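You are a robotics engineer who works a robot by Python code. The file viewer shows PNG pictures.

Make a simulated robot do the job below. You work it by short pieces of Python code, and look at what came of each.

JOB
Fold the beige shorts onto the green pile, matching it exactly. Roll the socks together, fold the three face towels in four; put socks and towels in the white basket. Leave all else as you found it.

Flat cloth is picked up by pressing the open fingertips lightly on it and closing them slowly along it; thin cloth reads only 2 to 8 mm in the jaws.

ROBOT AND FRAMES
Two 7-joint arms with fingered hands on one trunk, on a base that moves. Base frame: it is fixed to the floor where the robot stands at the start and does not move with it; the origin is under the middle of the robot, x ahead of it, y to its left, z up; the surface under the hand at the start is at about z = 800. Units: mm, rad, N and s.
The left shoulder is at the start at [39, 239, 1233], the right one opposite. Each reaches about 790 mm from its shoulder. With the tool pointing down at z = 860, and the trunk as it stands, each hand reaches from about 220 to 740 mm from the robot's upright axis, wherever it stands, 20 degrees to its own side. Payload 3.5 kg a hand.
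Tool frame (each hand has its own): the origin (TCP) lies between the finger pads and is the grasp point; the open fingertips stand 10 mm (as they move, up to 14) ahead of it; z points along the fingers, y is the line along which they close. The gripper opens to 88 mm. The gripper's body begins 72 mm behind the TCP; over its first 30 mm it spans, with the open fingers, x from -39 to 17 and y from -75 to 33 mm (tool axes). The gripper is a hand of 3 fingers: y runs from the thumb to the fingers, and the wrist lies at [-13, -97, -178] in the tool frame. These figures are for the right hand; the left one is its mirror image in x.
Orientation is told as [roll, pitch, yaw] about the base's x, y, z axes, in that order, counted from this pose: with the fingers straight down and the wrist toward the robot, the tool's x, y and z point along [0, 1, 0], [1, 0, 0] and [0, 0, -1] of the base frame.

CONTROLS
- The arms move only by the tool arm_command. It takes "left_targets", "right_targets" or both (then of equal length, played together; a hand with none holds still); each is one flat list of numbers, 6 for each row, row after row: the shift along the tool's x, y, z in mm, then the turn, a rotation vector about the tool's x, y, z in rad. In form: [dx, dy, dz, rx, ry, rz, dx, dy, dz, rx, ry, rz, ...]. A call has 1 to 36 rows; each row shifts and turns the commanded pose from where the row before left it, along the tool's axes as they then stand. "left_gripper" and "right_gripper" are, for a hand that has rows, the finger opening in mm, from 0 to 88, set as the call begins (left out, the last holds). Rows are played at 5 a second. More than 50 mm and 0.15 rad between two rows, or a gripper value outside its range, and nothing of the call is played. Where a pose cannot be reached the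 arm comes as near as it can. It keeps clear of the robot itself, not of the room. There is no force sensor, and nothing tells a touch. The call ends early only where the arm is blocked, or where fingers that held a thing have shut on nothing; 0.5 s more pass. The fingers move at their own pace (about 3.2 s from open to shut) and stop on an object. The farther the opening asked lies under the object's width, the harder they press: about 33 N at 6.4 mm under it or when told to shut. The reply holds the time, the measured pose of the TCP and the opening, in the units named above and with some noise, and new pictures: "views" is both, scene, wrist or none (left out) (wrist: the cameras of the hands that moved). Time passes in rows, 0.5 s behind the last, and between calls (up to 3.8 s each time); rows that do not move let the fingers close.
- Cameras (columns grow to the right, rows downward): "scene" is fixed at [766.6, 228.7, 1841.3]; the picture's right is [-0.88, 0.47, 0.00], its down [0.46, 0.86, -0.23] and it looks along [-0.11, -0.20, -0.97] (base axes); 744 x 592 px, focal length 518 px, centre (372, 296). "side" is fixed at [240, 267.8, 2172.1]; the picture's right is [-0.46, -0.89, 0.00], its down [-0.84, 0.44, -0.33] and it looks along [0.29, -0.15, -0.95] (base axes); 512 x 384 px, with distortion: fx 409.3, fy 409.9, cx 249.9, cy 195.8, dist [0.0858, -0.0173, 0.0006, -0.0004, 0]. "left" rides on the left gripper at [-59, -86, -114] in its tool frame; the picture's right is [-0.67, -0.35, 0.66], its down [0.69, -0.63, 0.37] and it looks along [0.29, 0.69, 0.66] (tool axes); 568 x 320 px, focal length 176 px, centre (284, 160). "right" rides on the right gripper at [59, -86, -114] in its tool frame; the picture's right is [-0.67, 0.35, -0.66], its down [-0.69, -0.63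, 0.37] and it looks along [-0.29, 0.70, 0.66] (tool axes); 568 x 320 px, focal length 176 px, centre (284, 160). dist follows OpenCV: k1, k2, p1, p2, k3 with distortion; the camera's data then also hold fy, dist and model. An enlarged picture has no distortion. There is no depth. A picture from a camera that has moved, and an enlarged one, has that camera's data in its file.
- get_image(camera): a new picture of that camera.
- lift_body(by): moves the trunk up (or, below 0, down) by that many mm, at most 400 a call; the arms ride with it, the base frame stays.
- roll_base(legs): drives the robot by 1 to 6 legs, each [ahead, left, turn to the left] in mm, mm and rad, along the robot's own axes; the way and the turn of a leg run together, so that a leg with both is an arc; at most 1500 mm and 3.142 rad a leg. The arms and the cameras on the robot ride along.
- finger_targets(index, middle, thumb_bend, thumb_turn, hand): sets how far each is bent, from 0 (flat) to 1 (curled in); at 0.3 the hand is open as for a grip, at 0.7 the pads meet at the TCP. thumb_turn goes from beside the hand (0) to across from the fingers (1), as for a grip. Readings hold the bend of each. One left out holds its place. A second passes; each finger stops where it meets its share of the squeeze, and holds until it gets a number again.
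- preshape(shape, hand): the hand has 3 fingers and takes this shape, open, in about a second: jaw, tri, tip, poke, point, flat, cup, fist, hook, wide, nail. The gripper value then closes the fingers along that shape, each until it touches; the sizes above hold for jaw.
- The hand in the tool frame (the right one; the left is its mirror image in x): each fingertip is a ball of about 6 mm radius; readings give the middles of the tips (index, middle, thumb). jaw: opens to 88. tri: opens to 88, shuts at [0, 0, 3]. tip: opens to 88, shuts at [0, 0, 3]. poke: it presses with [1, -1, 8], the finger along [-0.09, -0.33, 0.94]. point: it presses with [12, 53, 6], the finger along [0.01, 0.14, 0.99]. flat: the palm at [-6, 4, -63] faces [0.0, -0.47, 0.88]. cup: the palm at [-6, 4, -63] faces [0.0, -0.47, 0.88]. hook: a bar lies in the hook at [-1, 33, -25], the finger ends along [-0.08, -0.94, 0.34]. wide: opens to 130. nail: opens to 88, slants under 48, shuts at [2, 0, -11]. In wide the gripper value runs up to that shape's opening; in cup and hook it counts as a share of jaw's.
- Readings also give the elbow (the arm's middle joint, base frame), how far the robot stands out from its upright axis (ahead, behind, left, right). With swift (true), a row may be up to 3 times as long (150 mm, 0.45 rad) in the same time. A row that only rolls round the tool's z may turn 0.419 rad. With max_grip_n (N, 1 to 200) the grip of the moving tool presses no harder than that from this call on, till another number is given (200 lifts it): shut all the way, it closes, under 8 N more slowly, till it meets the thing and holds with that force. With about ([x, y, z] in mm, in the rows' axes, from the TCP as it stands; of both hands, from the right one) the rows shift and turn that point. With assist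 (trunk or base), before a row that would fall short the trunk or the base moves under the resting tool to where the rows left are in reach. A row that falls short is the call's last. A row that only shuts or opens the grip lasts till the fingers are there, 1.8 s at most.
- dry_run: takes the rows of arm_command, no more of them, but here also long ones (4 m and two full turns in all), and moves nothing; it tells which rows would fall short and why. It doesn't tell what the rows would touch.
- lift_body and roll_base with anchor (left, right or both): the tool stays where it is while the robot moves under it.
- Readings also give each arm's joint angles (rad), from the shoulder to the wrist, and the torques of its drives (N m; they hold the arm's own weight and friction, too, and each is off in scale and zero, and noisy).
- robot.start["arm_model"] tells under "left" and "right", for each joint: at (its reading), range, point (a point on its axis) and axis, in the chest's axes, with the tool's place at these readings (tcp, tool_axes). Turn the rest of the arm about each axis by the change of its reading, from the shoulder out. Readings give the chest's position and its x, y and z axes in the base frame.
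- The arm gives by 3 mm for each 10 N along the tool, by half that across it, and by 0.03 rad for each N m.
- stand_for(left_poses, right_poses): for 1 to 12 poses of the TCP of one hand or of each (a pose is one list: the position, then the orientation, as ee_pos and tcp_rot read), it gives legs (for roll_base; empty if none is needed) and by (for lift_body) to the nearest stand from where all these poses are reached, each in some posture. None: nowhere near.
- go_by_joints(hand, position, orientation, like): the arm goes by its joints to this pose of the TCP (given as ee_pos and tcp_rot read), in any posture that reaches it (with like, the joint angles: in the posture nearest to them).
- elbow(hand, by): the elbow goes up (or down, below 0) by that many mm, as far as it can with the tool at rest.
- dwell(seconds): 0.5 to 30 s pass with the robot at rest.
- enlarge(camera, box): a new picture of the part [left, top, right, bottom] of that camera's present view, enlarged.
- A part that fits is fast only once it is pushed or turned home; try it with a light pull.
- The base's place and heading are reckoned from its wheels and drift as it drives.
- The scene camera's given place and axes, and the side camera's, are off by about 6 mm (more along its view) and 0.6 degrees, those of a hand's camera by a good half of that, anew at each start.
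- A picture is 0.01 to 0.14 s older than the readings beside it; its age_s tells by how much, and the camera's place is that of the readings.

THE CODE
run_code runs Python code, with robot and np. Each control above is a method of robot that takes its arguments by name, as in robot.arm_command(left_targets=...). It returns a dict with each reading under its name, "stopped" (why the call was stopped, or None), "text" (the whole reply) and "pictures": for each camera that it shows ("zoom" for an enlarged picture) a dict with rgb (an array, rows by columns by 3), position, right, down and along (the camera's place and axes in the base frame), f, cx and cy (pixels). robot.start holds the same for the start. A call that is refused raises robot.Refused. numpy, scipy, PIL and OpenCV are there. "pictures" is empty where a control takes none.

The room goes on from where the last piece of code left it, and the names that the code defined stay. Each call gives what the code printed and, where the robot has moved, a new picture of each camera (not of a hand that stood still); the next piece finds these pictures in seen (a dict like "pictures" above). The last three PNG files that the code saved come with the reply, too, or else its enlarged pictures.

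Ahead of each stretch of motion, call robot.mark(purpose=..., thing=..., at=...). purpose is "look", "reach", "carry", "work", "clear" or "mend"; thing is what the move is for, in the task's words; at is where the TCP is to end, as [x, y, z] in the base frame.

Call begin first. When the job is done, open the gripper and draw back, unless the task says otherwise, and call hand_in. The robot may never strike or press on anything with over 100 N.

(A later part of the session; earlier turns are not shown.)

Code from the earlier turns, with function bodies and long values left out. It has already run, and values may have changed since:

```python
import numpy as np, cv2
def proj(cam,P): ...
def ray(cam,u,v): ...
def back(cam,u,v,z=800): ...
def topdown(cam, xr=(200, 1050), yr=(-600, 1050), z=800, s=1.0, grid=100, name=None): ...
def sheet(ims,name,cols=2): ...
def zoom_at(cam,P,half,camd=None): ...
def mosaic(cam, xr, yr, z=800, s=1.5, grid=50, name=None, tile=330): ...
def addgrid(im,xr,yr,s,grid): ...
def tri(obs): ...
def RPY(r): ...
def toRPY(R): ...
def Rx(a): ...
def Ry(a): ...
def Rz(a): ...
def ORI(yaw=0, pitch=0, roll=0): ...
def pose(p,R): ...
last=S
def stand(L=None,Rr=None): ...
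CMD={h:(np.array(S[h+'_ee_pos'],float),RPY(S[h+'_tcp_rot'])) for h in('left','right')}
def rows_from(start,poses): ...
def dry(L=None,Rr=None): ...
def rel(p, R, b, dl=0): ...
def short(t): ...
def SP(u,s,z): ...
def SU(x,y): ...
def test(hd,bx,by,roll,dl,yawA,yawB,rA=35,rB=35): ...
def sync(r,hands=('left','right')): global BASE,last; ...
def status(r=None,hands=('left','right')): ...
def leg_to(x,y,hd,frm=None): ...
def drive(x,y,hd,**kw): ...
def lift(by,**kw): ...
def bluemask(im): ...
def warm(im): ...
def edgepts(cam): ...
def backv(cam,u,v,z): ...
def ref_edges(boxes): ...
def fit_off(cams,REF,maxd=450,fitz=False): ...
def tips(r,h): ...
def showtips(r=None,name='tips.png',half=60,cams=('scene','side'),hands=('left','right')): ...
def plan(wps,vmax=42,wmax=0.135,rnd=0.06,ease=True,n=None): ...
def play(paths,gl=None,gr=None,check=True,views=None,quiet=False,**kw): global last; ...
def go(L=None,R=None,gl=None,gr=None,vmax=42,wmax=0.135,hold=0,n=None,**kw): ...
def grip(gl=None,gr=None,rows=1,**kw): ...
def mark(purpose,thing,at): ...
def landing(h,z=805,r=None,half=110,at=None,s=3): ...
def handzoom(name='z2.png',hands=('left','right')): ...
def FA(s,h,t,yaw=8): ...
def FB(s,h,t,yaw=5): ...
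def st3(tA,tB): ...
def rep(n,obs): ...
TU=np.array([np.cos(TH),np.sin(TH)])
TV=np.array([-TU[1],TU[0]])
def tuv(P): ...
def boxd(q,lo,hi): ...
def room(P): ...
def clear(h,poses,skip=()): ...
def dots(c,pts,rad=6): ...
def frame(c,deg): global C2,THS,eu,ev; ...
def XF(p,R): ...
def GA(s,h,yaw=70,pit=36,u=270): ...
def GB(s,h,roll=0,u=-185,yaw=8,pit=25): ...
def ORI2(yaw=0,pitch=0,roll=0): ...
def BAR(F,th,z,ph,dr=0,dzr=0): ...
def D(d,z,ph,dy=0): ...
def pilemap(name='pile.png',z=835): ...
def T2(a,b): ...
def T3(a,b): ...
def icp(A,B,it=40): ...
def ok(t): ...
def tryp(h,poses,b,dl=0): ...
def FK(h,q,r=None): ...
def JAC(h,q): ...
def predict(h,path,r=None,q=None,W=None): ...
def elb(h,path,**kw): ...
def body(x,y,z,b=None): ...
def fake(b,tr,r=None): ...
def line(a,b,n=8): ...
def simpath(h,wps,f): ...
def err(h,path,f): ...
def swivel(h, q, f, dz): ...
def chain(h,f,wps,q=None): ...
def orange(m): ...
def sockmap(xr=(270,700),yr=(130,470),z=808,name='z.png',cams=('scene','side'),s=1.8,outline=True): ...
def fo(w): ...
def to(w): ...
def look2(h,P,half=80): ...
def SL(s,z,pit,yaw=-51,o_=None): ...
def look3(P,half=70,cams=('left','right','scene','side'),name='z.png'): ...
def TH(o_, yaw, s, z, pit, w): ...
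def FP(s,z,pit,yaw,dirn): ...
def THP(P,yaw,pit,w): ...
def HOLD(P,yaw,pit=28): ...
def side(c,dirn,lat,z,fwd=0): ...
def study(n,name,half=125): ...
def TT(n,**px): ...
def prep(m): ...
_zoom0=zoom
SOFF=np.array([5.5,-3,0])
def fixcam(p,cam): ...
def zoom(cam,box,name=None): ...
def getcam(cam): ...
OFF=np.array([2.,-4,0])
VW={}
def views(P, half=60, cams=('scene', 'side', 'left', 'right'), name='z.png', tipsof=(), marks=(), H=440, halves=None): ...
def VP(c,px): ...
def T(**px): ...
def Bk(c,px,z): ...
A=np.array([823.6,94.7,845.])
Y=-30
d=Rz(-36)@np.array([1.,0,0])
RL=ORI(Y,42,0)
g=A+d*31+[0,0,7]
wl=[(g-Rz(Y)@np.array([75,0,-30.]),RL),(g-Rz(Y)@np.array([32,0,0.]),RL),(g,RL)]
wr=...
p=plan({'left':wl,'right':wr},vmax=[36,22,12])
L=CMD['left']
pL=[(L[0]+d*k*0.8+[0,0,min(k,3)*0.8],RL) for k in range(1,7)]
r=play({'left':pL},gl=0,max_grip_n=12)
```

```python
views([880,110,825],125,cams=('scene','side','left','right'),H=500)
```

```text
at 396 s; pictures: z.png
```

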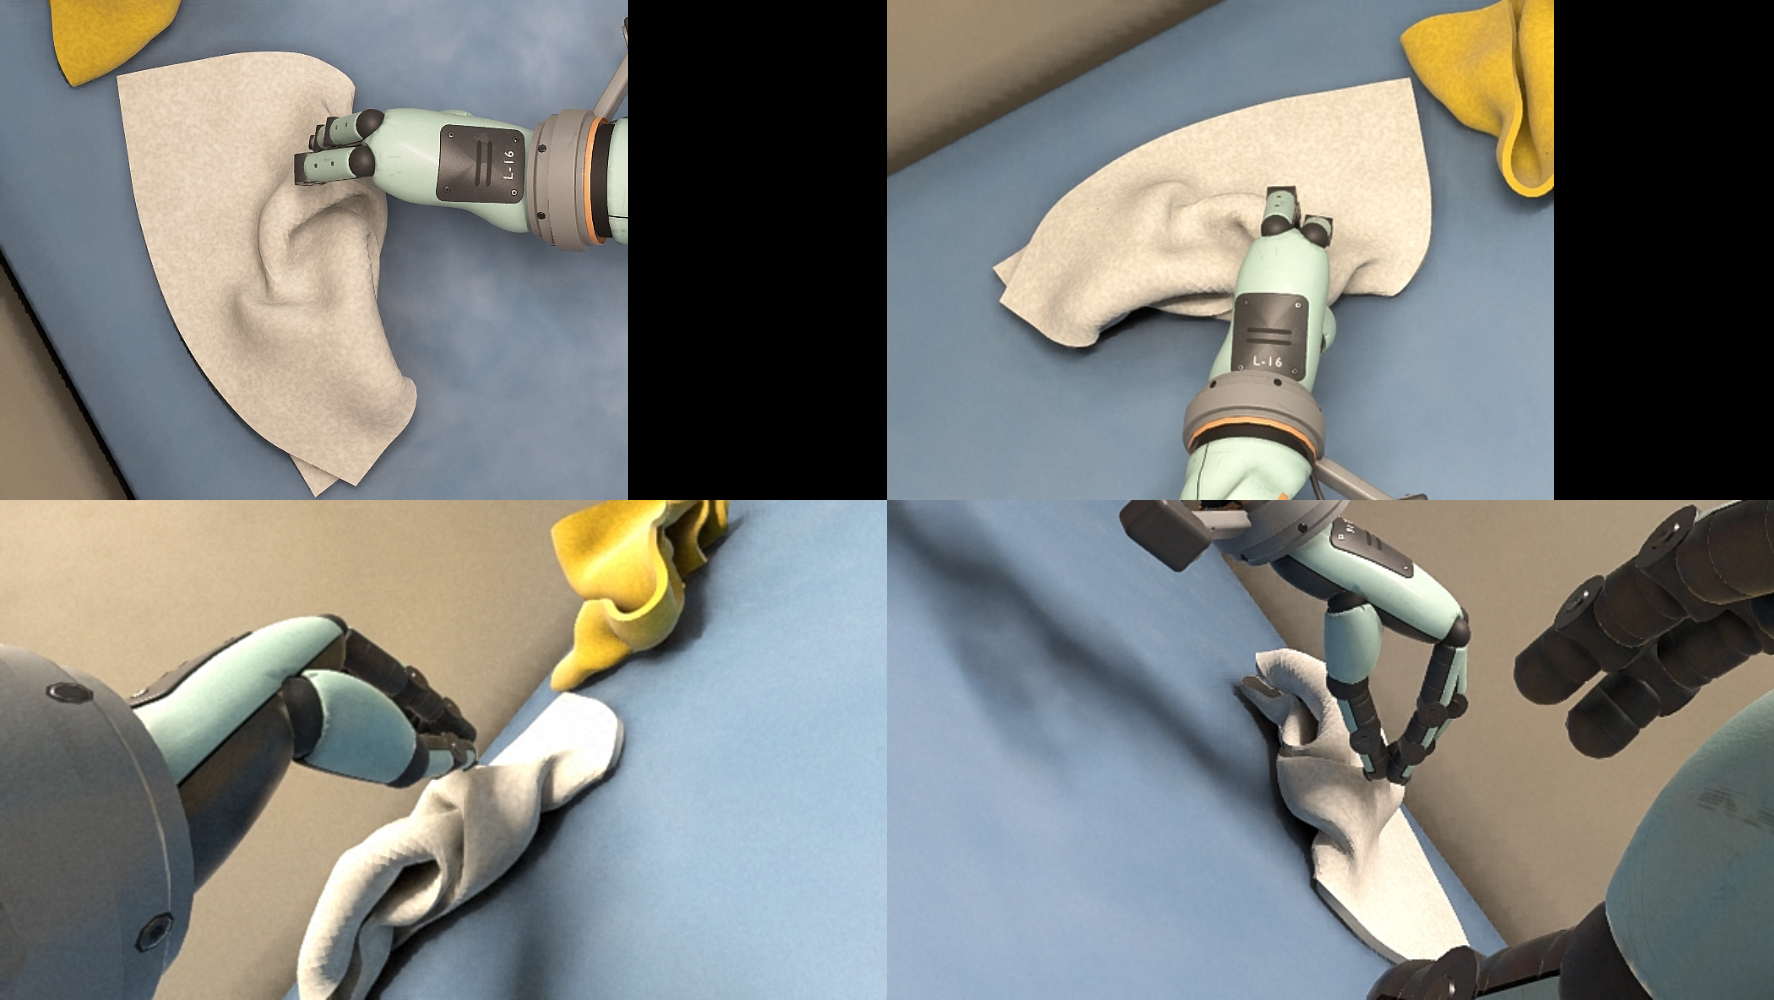

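```python
L=CMD['left']; RL=ORI(-14,24,0); g=np.array([852,82,832.])
mark('mend','white face towel',g)
pL=[(L[0]+[-3,1,8],L[1])]+plan({'left':[(g+[-4,2,38],ORI(-20,30,0))]},vmax=8,n=4)['left']
r=play({'left':pL},gl=58,quiet=True)
p=plan({'left':[(g+[-2,0,18],RL),(g,RL)]},vmax=10); print(elb('left',p['left']))
r=play(p); print(tips(r,'left'))
n=9
pL=[(g+np.array([-6,1,-4.])*min(1,(i+1)/8),RL) for i in range(n)]
r=play({'left':pL},gl=0,max_grip_n=12); print(tips(r,'left'))
views(CMD['left'][0],60,cams=('left','right'))
```

```text
('elbow end', [441.0, 246.0, 1012.0], 'q', [1.21, 0.34, -0.85, 0.72, 0.57, -0.5, 0.76], 'min clear', (100, 5, 'w', 'table'))
t 398.3 stopped None base [97.0, -12.2, 0.017] chest [116.6, -14.1, 1138.7]
left [852.1, 82.6, 832.4] err [0.1 0.6 0.4] rpy [  0.2 -24.  -14.2] w 58.1 elbow [438.0, 251.0, 1010.0] tips [[-4.5, 34.9, 4.5], [8.9, 34.7, 4.1], [-0.2, -35.7, 2.6]]
[[883.68446727  69.97434035 842.47591912]
 [886.62267382  83.05195717 842.79666903]
 [821.46442629  90.15904851 815.49992873]]
t 402.5 stopped None base [97.0, -12.2, 0.017] chest [116.3, -14.1, 1138.7]
left [845.5, 83.3, 829.4] err [-0.5  0.3  1.4] rpy [  0.2 -24.1 -14.3] w 0.0 elbow [434.0, 258.0, 1003.0] tips [[-6.6, 1.3, 2.9], [10.1, 0.7, 4.8], [1.1, -13.1, 3.4]]
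[[846.17503778  76.32488318 827.2664421 ]
 [850.50998999  92.45961337 825.33287776]
 [835.53521665  86.9902426  820.94629062]]
at 403 s; pictures: scene, left, side, z.png
```

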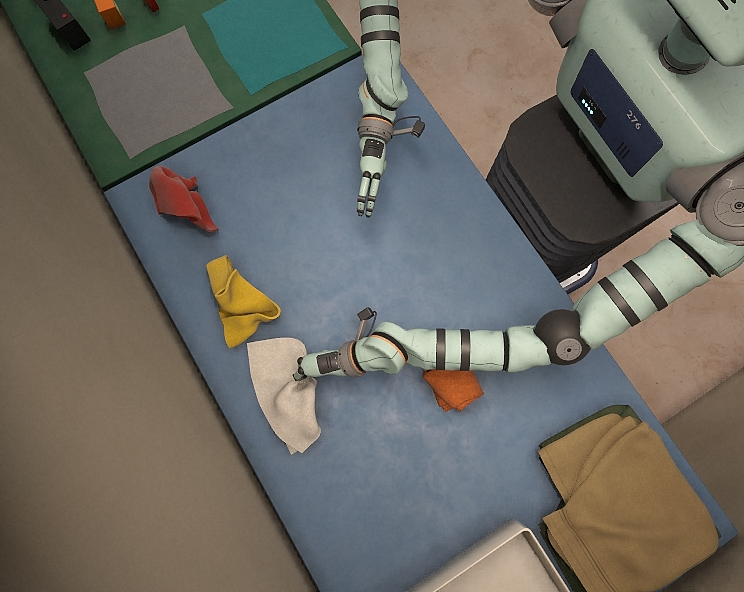

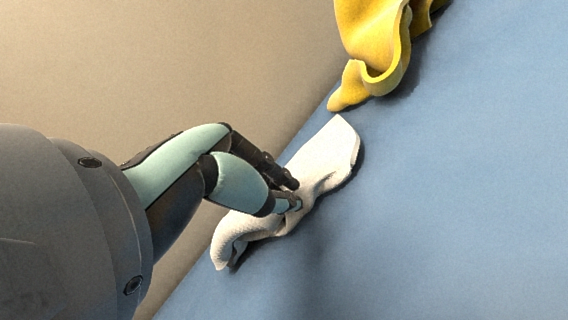

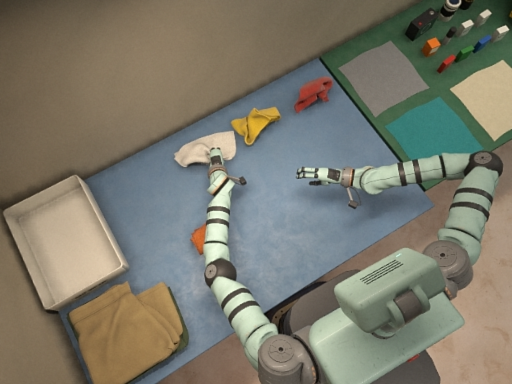

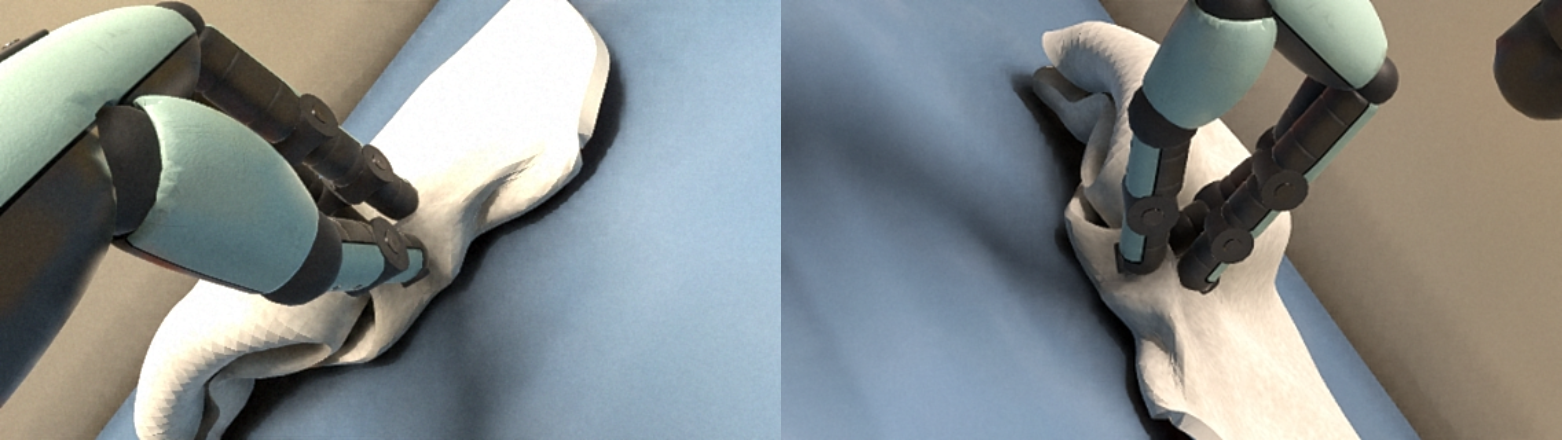

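```python
L=CMD['left']; T0=tips(last,'left')[2]
W=64; n=11; pL=[]
for i in range(n):
    k=(i+1)/n; s=k*k*(3-2*k)
    pit=24-24*min(1,max(0,(k-0.25)/0.75)); w=min(W,6+(i+0.3)*6.5)
    pL.append(THP(np.array([T0[0]-112*s,T0[1]-8*s,815.5 if i else 818]),-14+6*s,pit,w))
print(elb('left',pL))
r=play({'left':pL},gl=W); print(tips(r,'left'))
views([770,85,825],110,cams=('scene','side','left','right'),tipsof=('left',))
```

```text
Traceback (most recent call last):
  File "code153", line 7, in <module>
    print(elb('left',pL))
          ~~~^^^^^^^^^^^
  File "code101", line 31, in elb
    d=room(P); d['pile']=boxd(P,(300,420,800),(585,745,850));
  File "code31", line 8, in room
    u,v=tuv(P); q=(u,v,P[2])
        ~~~^^^
  File "code31", line 3, in tuv
    def tuv(P): d=np.asarray(P)[:2]-OFF[:2]-T0; return d@TU,d@TV
                  ~~~~~~~~~~~~~~~~~~~~~~~~~^~~
ValueError: operands could not be broadcast together with shapes (2,) (3,)
at 403 s; pictures: none, as the robot has not moved
```

```python
tb=T0.copy(); T0=np.array([334.,-503.]); print(TU,TV,room(np.array([270,737,900.])+OFF))
print(elb('left',pL))
r=play({'left':pL},gl=W); print(tips(r,'left'))
views([770,85,825],110,cams=('scene','side','left','right'),tipsof=('left',))
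```

```text
[0.99862953 0.05233596] [-0.05233596  0.99862953] {'table': np.float64(100.0), 'table2': np.float64(1245.964339702262), 'wallL': np.float64(4.349875704780061), 'wallB': np.float64(724.0157044830423), 'basket': np.float64(324.0157044830424)}
('elbow end', [430.0, 261.0, 995.0], 'q', [1.13, 0.36, -0.74, 1.06, 0.89, -1.28, 0.97], 'min clear', (92, 1, 'w', 'table'))
t 405.8 stopped None base [97.0, -12.2, 0.017] chest [116.6, -14.1, 1138.4]
left [761.8, 73.7, 819.2] err [-0.4  0.1  0.9] rpy [ 0.1 -0.2 -7.8] w 65.3 elbow [428.0, 266.0, 995.0] tips [[-4.7, 38.3, 2.5], [9.0, 38.4, 2.7], [-0.4, -39.7, 3.0]]
[[799.1194363   63.85428458 816.84382467]
 [801.07670835  77.41449969 816.67162643]
 [722.42536817  78.69053988 816.04043043]]
at 406 s; pictures: scene, left, side, z.png
```

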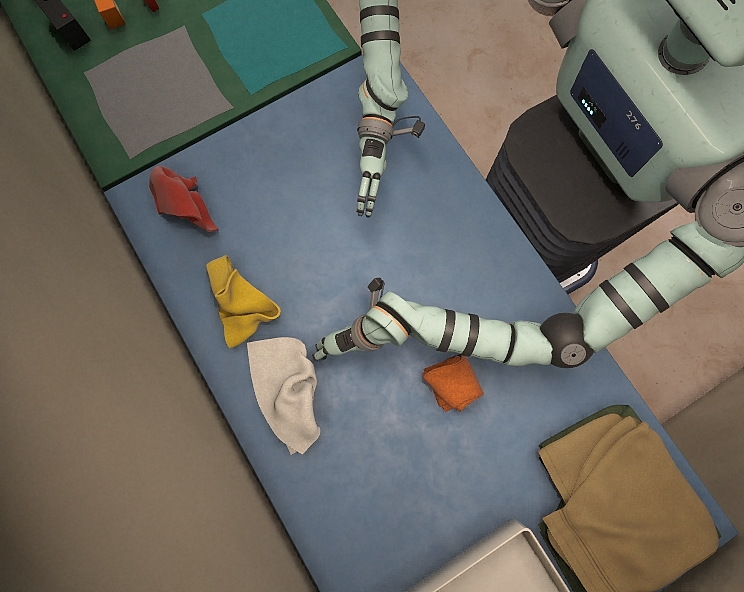

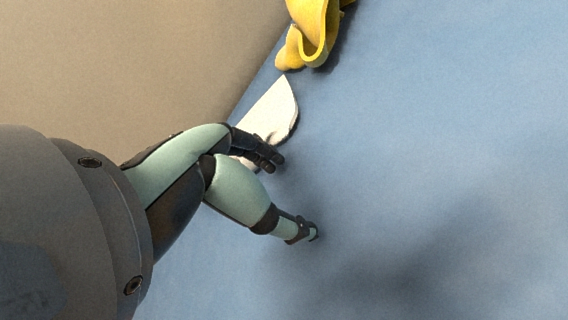

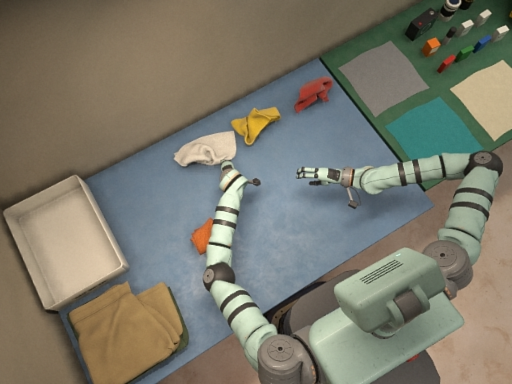

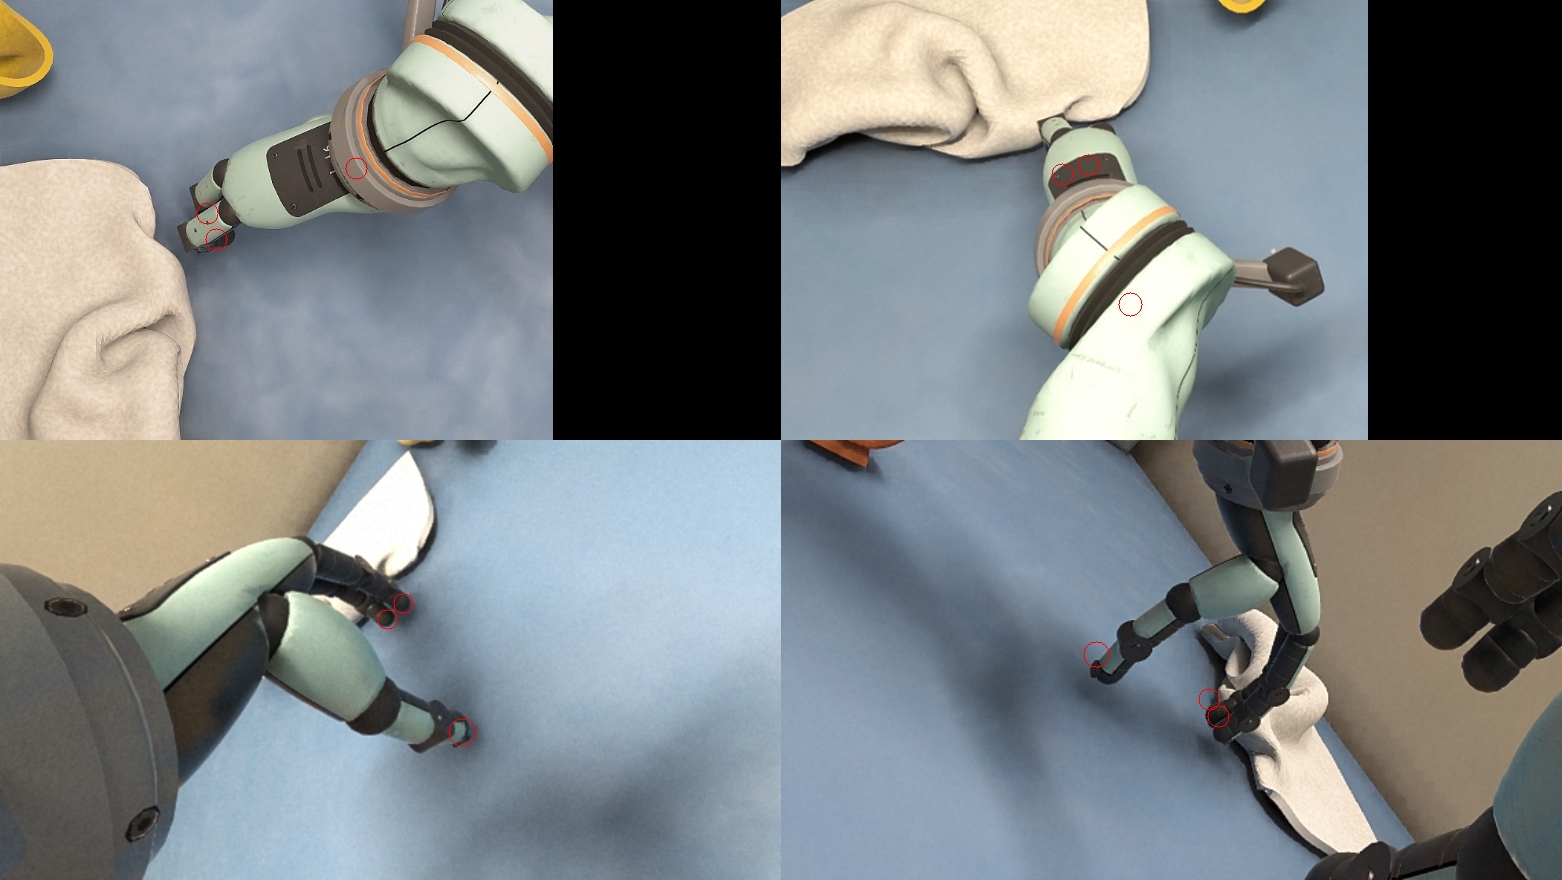

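```python
cs=getcam('scene')
for z in (800,850,900,950,1000): print(z,back(cs,557,92,z).round(),back(cs,622,196,z).round(), back(cs,487,182,z).round(),back(cs,560,282,z).round())
print(last['stands out'],last['trunk travel left (down, up)'])
for pose_ in [([865,70,810],ORI(-10,3,0)),([905,20,810],ORI(-20,3,0)),([905,200,822],ORI(-20,25,0))]:
    print(stand(L=[pose_]))
    print(dry(L=[(np.array(pose_[0])+[0,0,60],pose_[1]),(np.array(pose_[0],float),pose_[1])]).split('\n')[0])
views([880,110,825],125,cams=('scene','side'),H=560)
```

```text
800 [  58. -211.  800.] [ 72.  69. 800.] [313. -97. 800.] [295. 168. 800.]
850 [  92. -190.  850.] [106.  77. 850.] [334. -81. 850.] [318. 170. 850.]
900 [ 126. -169.  900.] [139.  84. 900.] [356. -66. 900.] [341. 173. 900.]
950 [ 160. -149.  950.] [173.  92. 950.] [378. -50. 950.] [363. 176. 950.]
1000 [ 194. -128. 1000.] [ 206.   99. 1000.] [ 400.  -35. 1000.] [ 386.  179. 1000.]
[730.0, 250.0, 350.0, 560.0] [-216.0, 238.0]
legs: [[75.0, -75.0, 0.0]]
by: -100.0
left hand would fall short: row 1, 2 (row 1: the arm is stretched; short by 30.0 mm and 0.017 rad; the last pose is in reach with the trunk moved by -150.0 mm; with assist the robot looks for a place from which the rows are in reach)
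legs: [[75.0, -75.0, 0.0], [0.0, 0.0, -0.262]]
by: -100.0
left hand would fall short: row 1, 2 (row 1: the arm is stretched; short by 89.0 mm and 0.122 rad; the last pose is in reach with the trunk moved by -150.0 mm; with assist the robot looks for a place from which the rows are in reach)
legs: [[75.0, 0.0, 0.0]]
by: -100.0
left hand would fall short: row 1, 2 (row 1: the arm is stretched; short by 25.0 mm and 0.052 rad; the last pose is in reach with the trunk moved by -100.0 mm; with assist the robot looks for a place from which the rows are in reach)
at 406 s; pictures: scene, side, z.png
```

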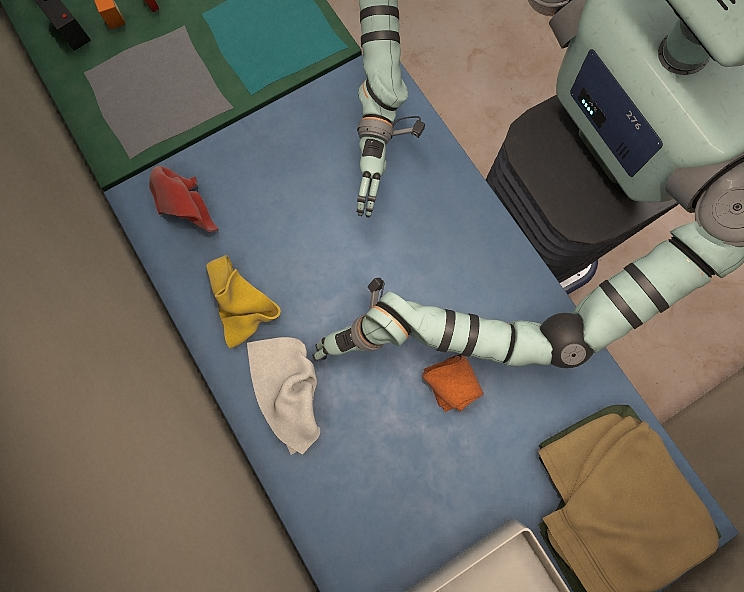

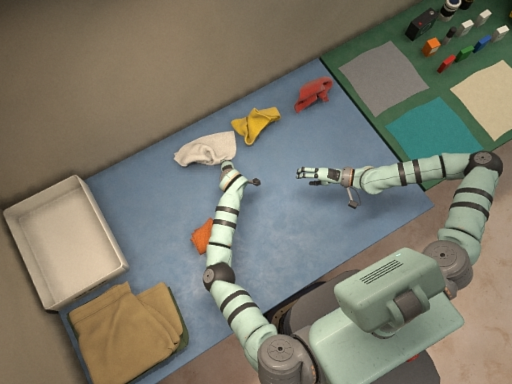

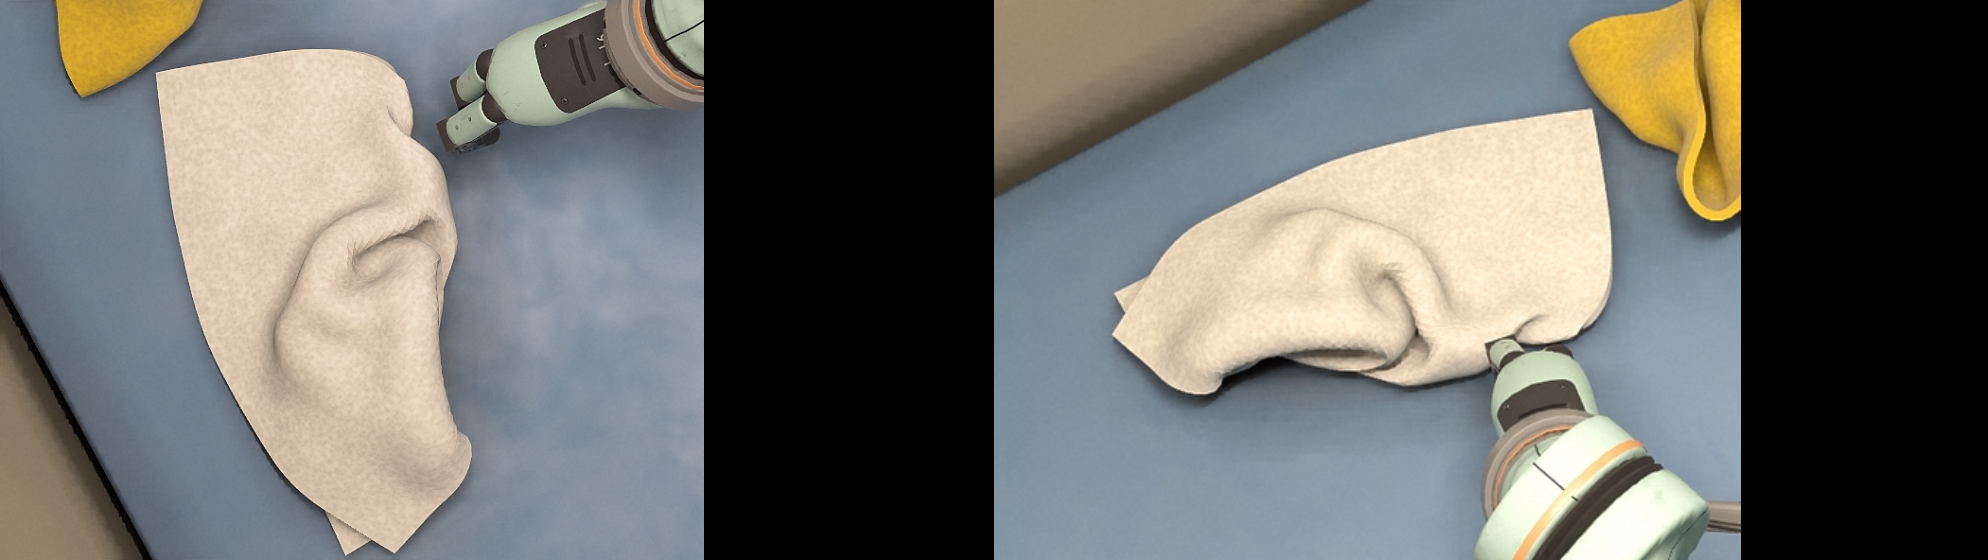

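```python
g=np.array([868,128,811.]); RL=ORI(-12,3,0)
mark('reach','white face towel',g)
wl=[(np.array([765,80,870.]),ORI(-10,5,0)),(np.array([825,118,895.]),ORI(-12,12,0))]
wr=[(np.array([630,-125,945.]),ORI(45,42,0)),(np.array([690,-130,960.]),ORI(40,42,0))]
p=plan({'left':wl,'right':wr},vmax=[26,34])
for h in p: print(h,clear(h,p[h]),elb(h,p[h]))
r=play(p,gl=88)
r=lift(-130,anchor='both')
p=plan({'left':[(g+[-6,0,62],RL),(g,RL)]},vmax=[26,16]); print(dry(L=p['left']),elb('left',p['left']))
```

```text
left (70, 0, 'knuckle', 'table') ('elbow end', [443.0, 287.0, 1029.0], 'q', [1.21, 0.47, -0.68, 1.01, 0.91, -1.05, 0.72], 'min clear', (138, 0, 'elbow', 'table'))
right (141, 0, 'cam', 'table') ('elbow end', [388.0, -467.0, 1145.0], 'q', [1.39, 1.22, -1.55, 1.89, 2.34, 0.43, -0.99], 'min clear', (148, 0, 'w', 'table'))
t 407.5 stopped None base [97.0, -12.2, 0.017] chest [116.7, -13.8, 1138.4]
left [824.5, 118.6, 895.9] err [-0.5  0.6  0.9] rpy [  0.2 -12.  -11.7] w 80.9 elbow [440.0, 289.0, 1028.0] tips [[-4.2, 49.4, 1.3], [9.4, 50.9, 3.1], [0.0, -49.9, 0.9]]
right [689.6, -130.6, 960.0] err [-0.4 -0.6  0. ] rpy [  0.  -41.9  40.3] w 50.3 elbow [385.0, -468.0, 1149.0] tips [[5.0, 31.3, 2.9], [-8.6, 31.2, 4.1], [-0.1, -31.1, 2.8]]
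t 410.2 stopped None base [97.0, -12.2, 0.017] chest [175.3, -12.6, 995.6]
left [824.3, 118.3, 897.0] err [0. 0. 0.] rpy [  0.2 -12.  -11.7] w 80.9 elbow [503.0, 327.0, 921.0] tips [[-4.2, 49.4, 1.3], [9.4, 50.9, 3.1], [0.0, -49.9, 0.9]]
right [690.0, -130.2, 960.5] err [0. 0. 0.] rpy [ -0.1 -42.   40.3] w 50.3 elbow [383.0, -481.0, 1122.0] tips [[5.0, 31.3, 2.9], [-8.6, 31.2, 4.1], [-0.1, -31.1, 2.8]]
[[0.9375, 0.0173, -0.3474], [-0.0182, 0.9998, 0.0005], [0.3474, 0.0059, 0.9377]] [-86.0, 368.0]
every row is in reach
left fingertips at the last pose, as now bent (base frame): [[915.0, 112.0, 810.0], [919.0, 126.0, 809.0], [819.0, 138.0, 806.0]] ('elbow end', [517.0, 286.0, 915.0], 'q', [1.51, 0.56, -0.58, 1.03, 1.15, -1.43, 0.75], 'min clear', (57, 7, 'elbow', 'table'))
at 410 s; pictures: scene, right, left, side
```

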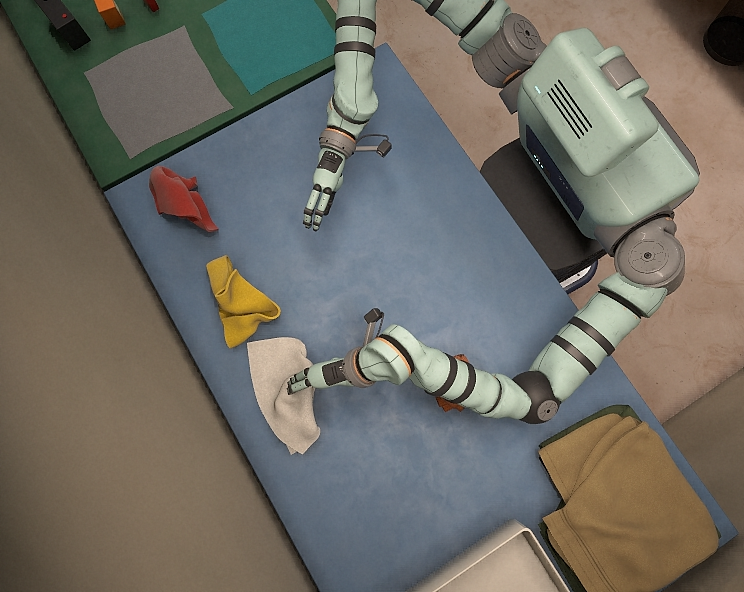

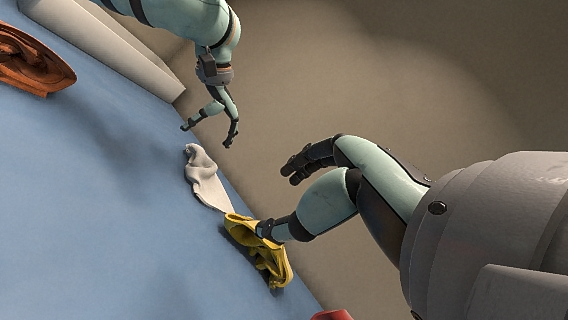

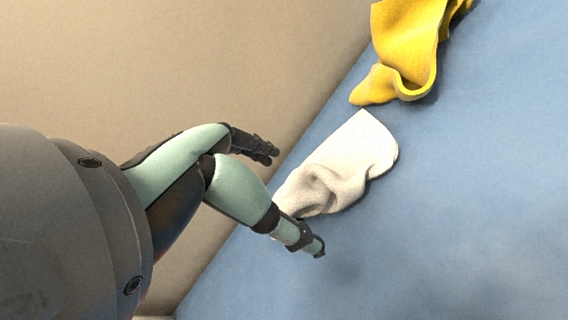

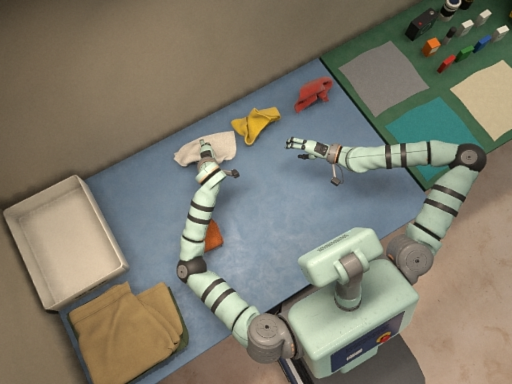

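```python
r=play(p); print(tips(r,'left'))
n=15
pL=[(g+[0,0,1.2*min(1,(i+1)/5)],RL) for i in range(n)]
r=play({'left':pL},gl=0,max_grip_n=15); print(tips(r,'left'))
views(CMD['left'][0]+[0,0,15],70,cams=('left','right'))
```

```text
t 414.4 stopped None base [97.0, -12.2, 0.017] chest [173.7, -12.9, 995.9]
left [868.2, 126.6, 814.0] err [ 0.2 -1.4  3. ] rpy [ -0.1  -3.8 -12.3] w 79.9 elbow [513.0, 288.0, 915.0] tips [[-4.2, 49.4, 1.3], [10.0, 50.0, 1.6], [0.0, -49.9, 0.9]]
[[915.54416622 111.95957696 815.96924814]
 [919.17963519 125.69967726 815.68113501]
 [819.61262547 137.20843585 809.81095177]]
t 421.6 stopped None base [97.0, -12.2, 0.017] chest [174.4, -13.1, 995.7]
left [868.5, 127.0, 815.3] err [ 0.5 -1.   3.1] rpy [ -0.1  -3.6 -12.3] w 21.4 elbow [514.0, 288.0, 916.0] tips [[-5.1, 14.3, 3.1], [8.4, 27.1, 2.4], [0.9, -6.0, 1.0]]
[[881.54370369 118.92505522 813.11664003]
 [896.86328085 129.39918814 814.5941702 ]
 [862.90297565 129.14141198 813.92243941]]
at 422 s; pictures: scene, left, side, z.png
```

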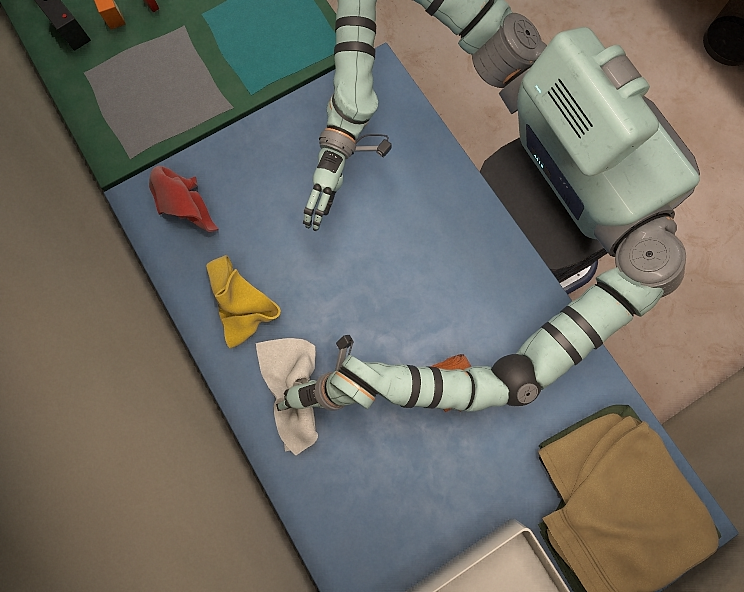

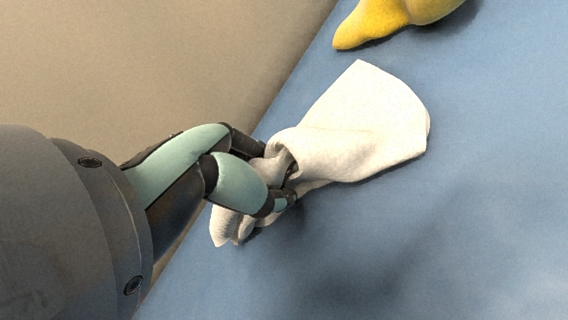

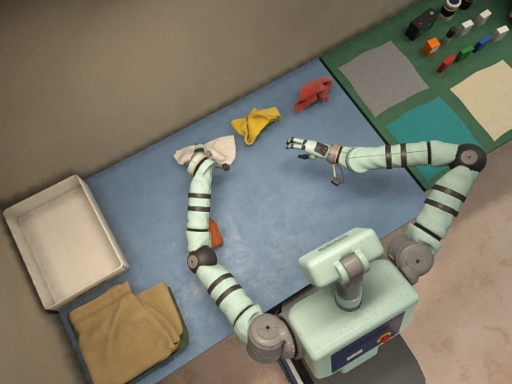

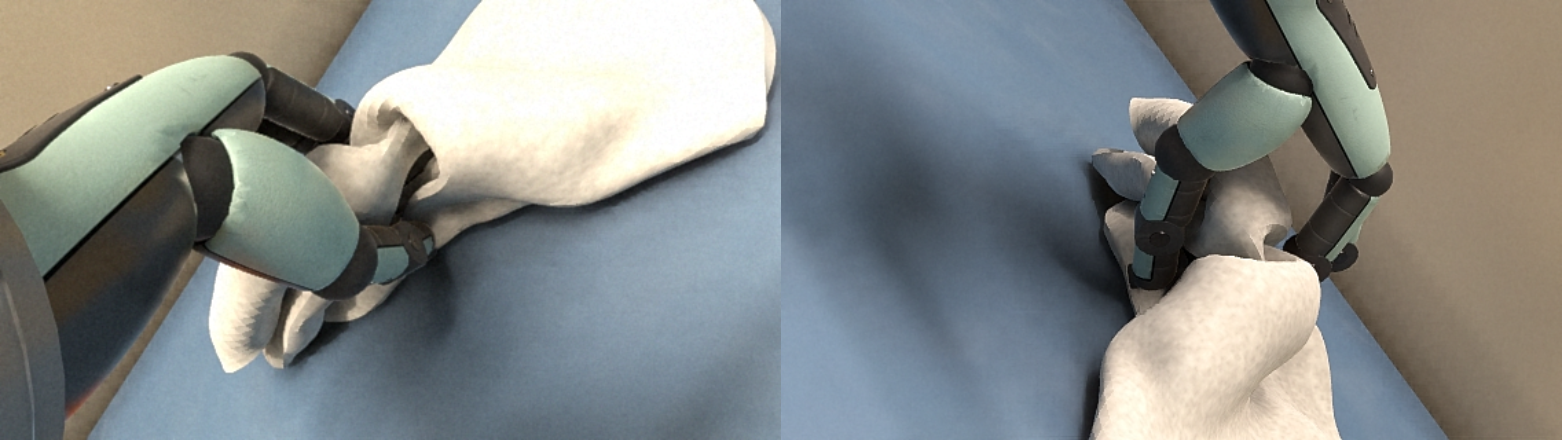

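```python
from PIL import Image
Image.fromarray(robot.get_image(camera='scene')['pictures']['scene']['rgb']).resize((1116,888)).save('s.png')
views(np.array([890,100,830.]),half=170)
```

```text
at 422 s; pictures: s.png, z.png
```

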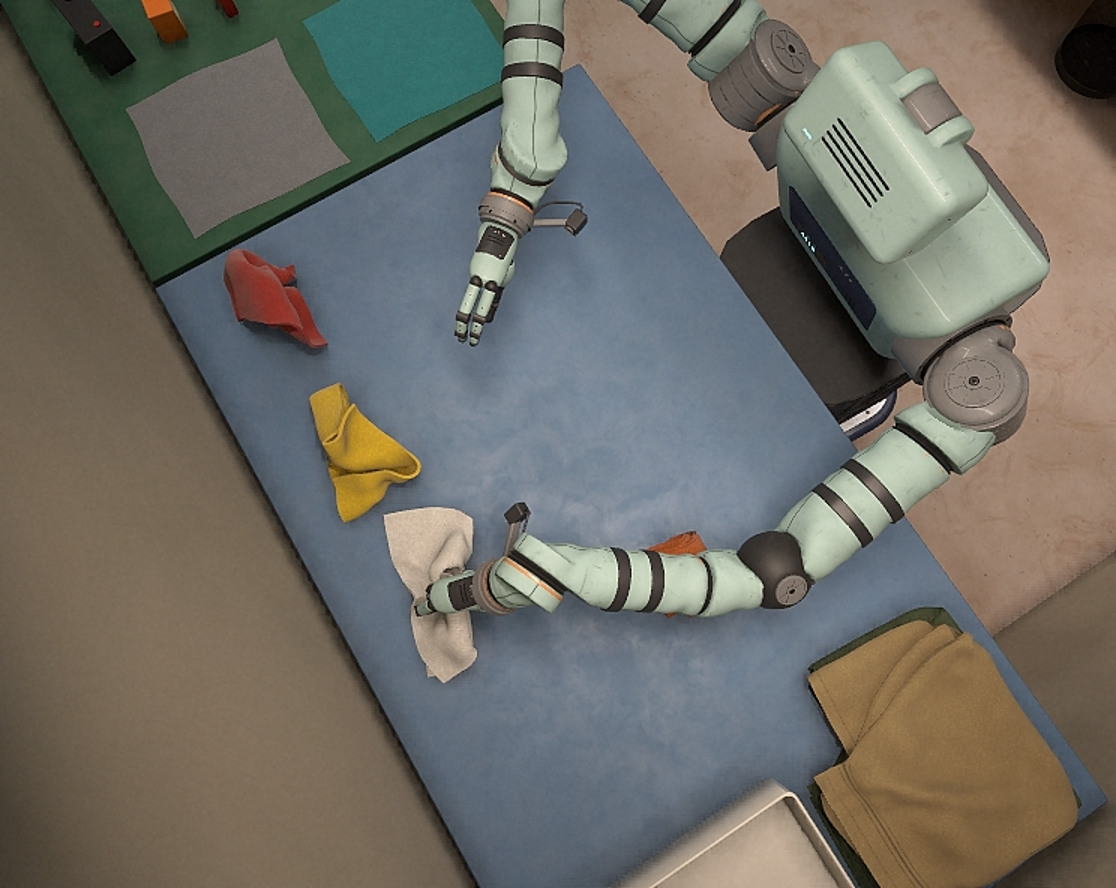

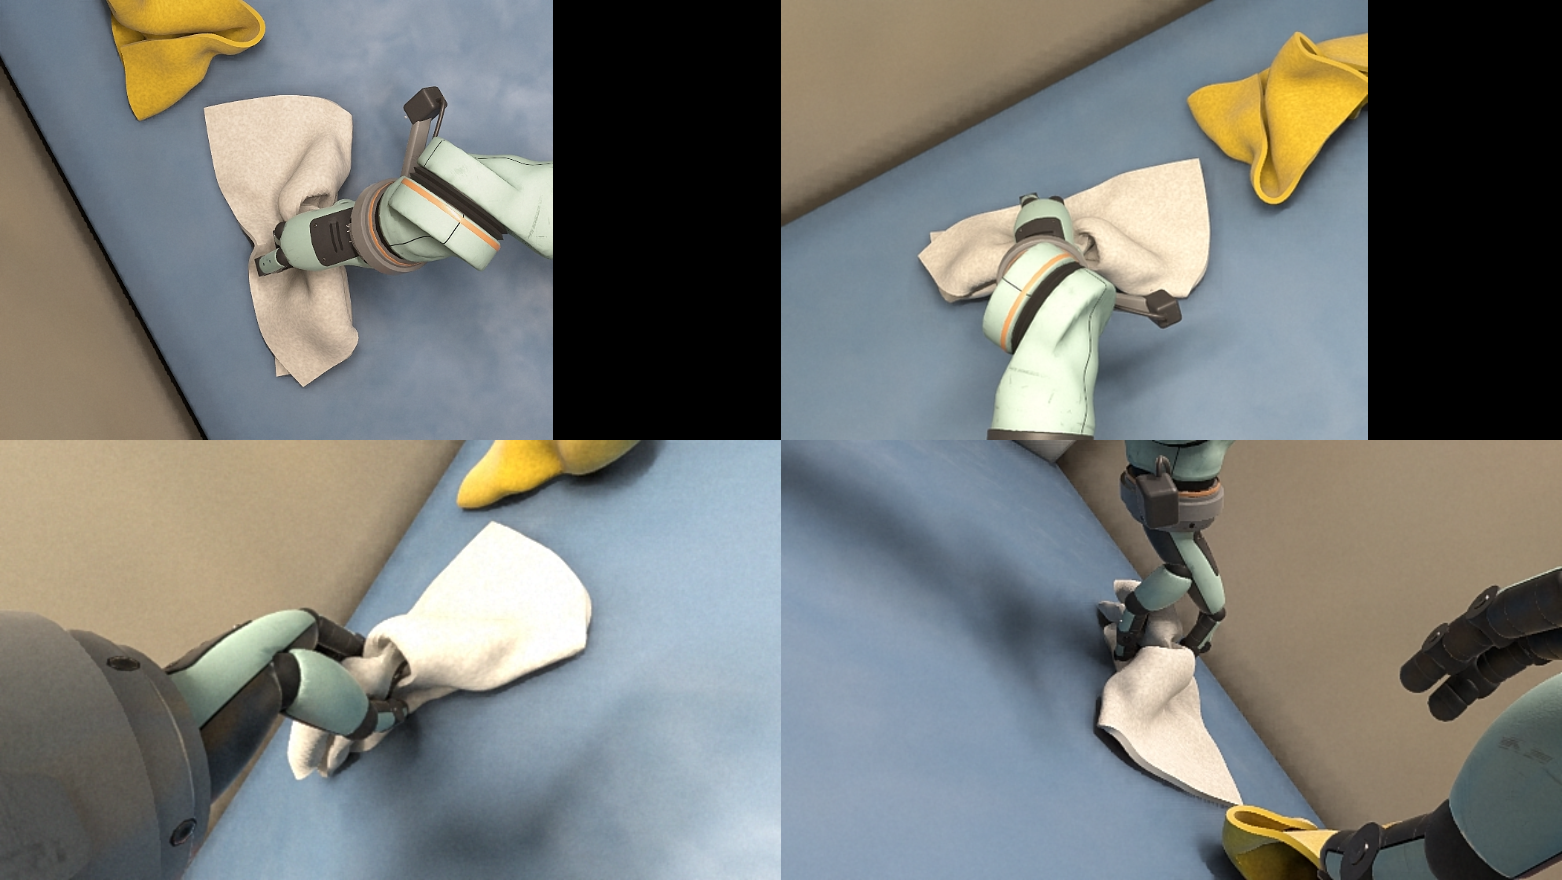

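```python
SOCK=[(545,192,800),(648,302,848)]
def elb(h,path,**kw):
    o=predict(h,path,**kw); best={}
    for i,(q,pts) in enumerate(o):
        for n,P,rr in (('elbow',pts[3],58),('fore',(pts[3]+pts[5])/2,48),('fore1',(3*pts[3]+pts[5])/4,52),('w',pts[5],55)):
            d=room(P); d['pile']=boxd(P,(300,420,800),(585,745,850)); 
            if SOCK: d['sock']=boxd(P,*SOCK)
            for k,v in d.items():
                if v-rr<best.get(k,(1e9,))[0]: best[k]=(round(float(v-rr)),i,n)
    b=sorted(best.items(),key=lambda kv:kv[1][0])[:2]
    return 'elbow end',o[-1][1][3].round().tolist(),'q',o[-1][0].round(2).tolist(),'min clear',b
for wps in ([((860,122,880),ORI(-12,8,0)),((720,80,960),ORI(-20,30,0))],[((860,122,900),ORI(-12,5,0)),((740,80,960),ORI(-15,15,0))],[((860,122,900),ORI(-12,5,0)),((700,80,960),ORI(-15,10,0))]):
    p=plan({'left':wps})
    print(len(p['left']),elb('left',p['left']),dry(L=p['left'])[:100])
```

```text
8 ('elbow end', [478.0, 367.0, 896.0], 'q', [1.32, 0.79, -0.44, 2.07, 1.08, -1.67, 1.24], 'min clear', [('pile', (12, 7, 'elbow')), ('sock', (17, 0, 'elbow'))]) every row is in reach
left fingertips at the last pose, as now bent (base frame): [[731.0, 71.0, 963
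8 ('elbow end', [505.0, 337.0, 938.0], 'q', [1.51, 0.74, -0.51, 1.82, 1.37, -1.93, 1.35], 'min clear', [('sock', (18, 0, 'elbow')), ('table', (61, 0, 'elbow'))]) every row is in reach
left fingertips at the last pose, as now bent (base frame): [[752.0, 72.0, 959
8 ('elbow end', [504.0, 346.0, 952.0], 'q', [1.55, 0.79, -0.54, 1.92, 1.57, -2.09, 1.53], 'min clear', [('sock', (19, 0, 'elbow')), ('table', (62, 0, 'elbow'))]) every row is in reach
left fingertips at the last pose, as now bent (base frame): [[712.0, 72.0, 958
at 422 s; pictures: scene, side
```

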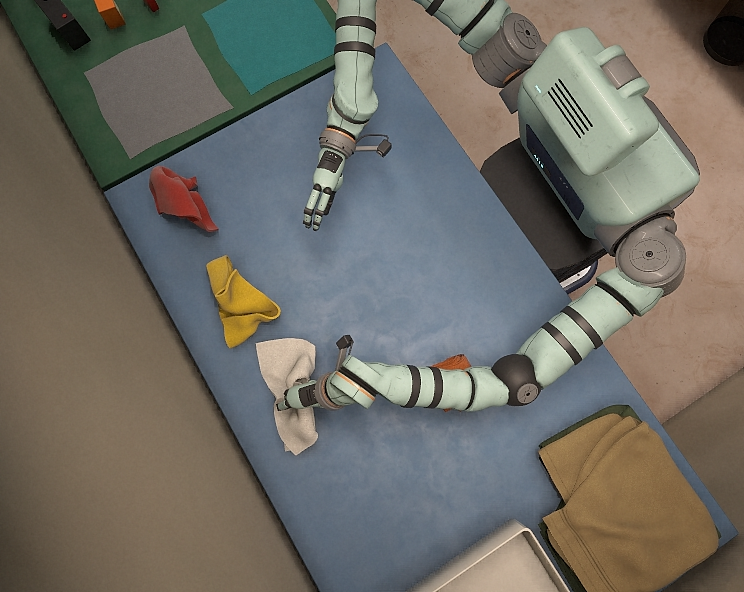

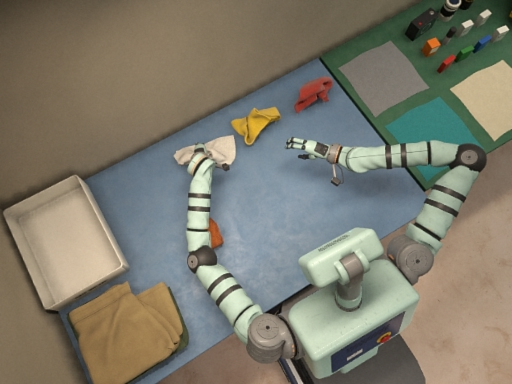

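```python
wps=[((860,126,890),ORI(-12,5,0)),((700,120,940),ORI(-15,12,0))]
p=plan({'left':wps},vmax=36)
print(len(p['left']),elb('left',p['left']))
mark('carry','white face towel',(700,120,1070))
r=play(p)
r=lift(130)
views(np.array([700,100,1030.]),half=170)
```

```text
9 ('elbow end', [480.0, 382.0, 931.0], 'q', [1.41, 0.89, -0.47, 2.0, 1.51, -1.98, 1.42], 'min clear', [('sock', (18, 0, 'elbow')), ('pile', (31, 7, 'elbow'))])
t 423.8 stopped None base [97.0, -12.2, 0.017] chest [175.2, -12.4, 995.6]
left [700.4, 120.7, 939.0] err [ 0.4  0.7 -1. ] rpy [ -0.3 -12.  -15. ] w 17.3 elbow [477.0, 385.0, 933.0] tips [[-5.7, 14.6, 4.0], [8.5, 23.4, 2.7], [0.1, -3.3, 0.7]]
t 426.0 stopped None base [97.0, -12.2, 0.017] chest [117.2, -13.2, 1138.9]
left [702.0, 121.0, 1067.0] err [0. 0. 0.] rpy [  0.  -12.1 -15.5] w 17.3 elbow [420.0, 390.0, 1123.0] tips [[-5.7, 14.6, 4.0], [8.5, 23.4, 2.7], [0.1, -3.3, 0.7]]
right [692.0, -129.8, 1087.7] err [0. 0. 0.] rpy [  0.1 -41.9  40. ] w 50.3 elbow [366.0, -450.0, 1276.0] tips [[5.0, 31.3, 2.9], [-8.6, 31.2, 4.1], [-0.1, -31.1, 2.8]]
[[0.9878, 0.0181, -0.1547], [-0.0183, 0.9998, 0.0001], [0.1547, 0.0028, 0.988]] [-216.0, 238.0]
at 427 s; pictures: scene, right, left, side, z.png
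```

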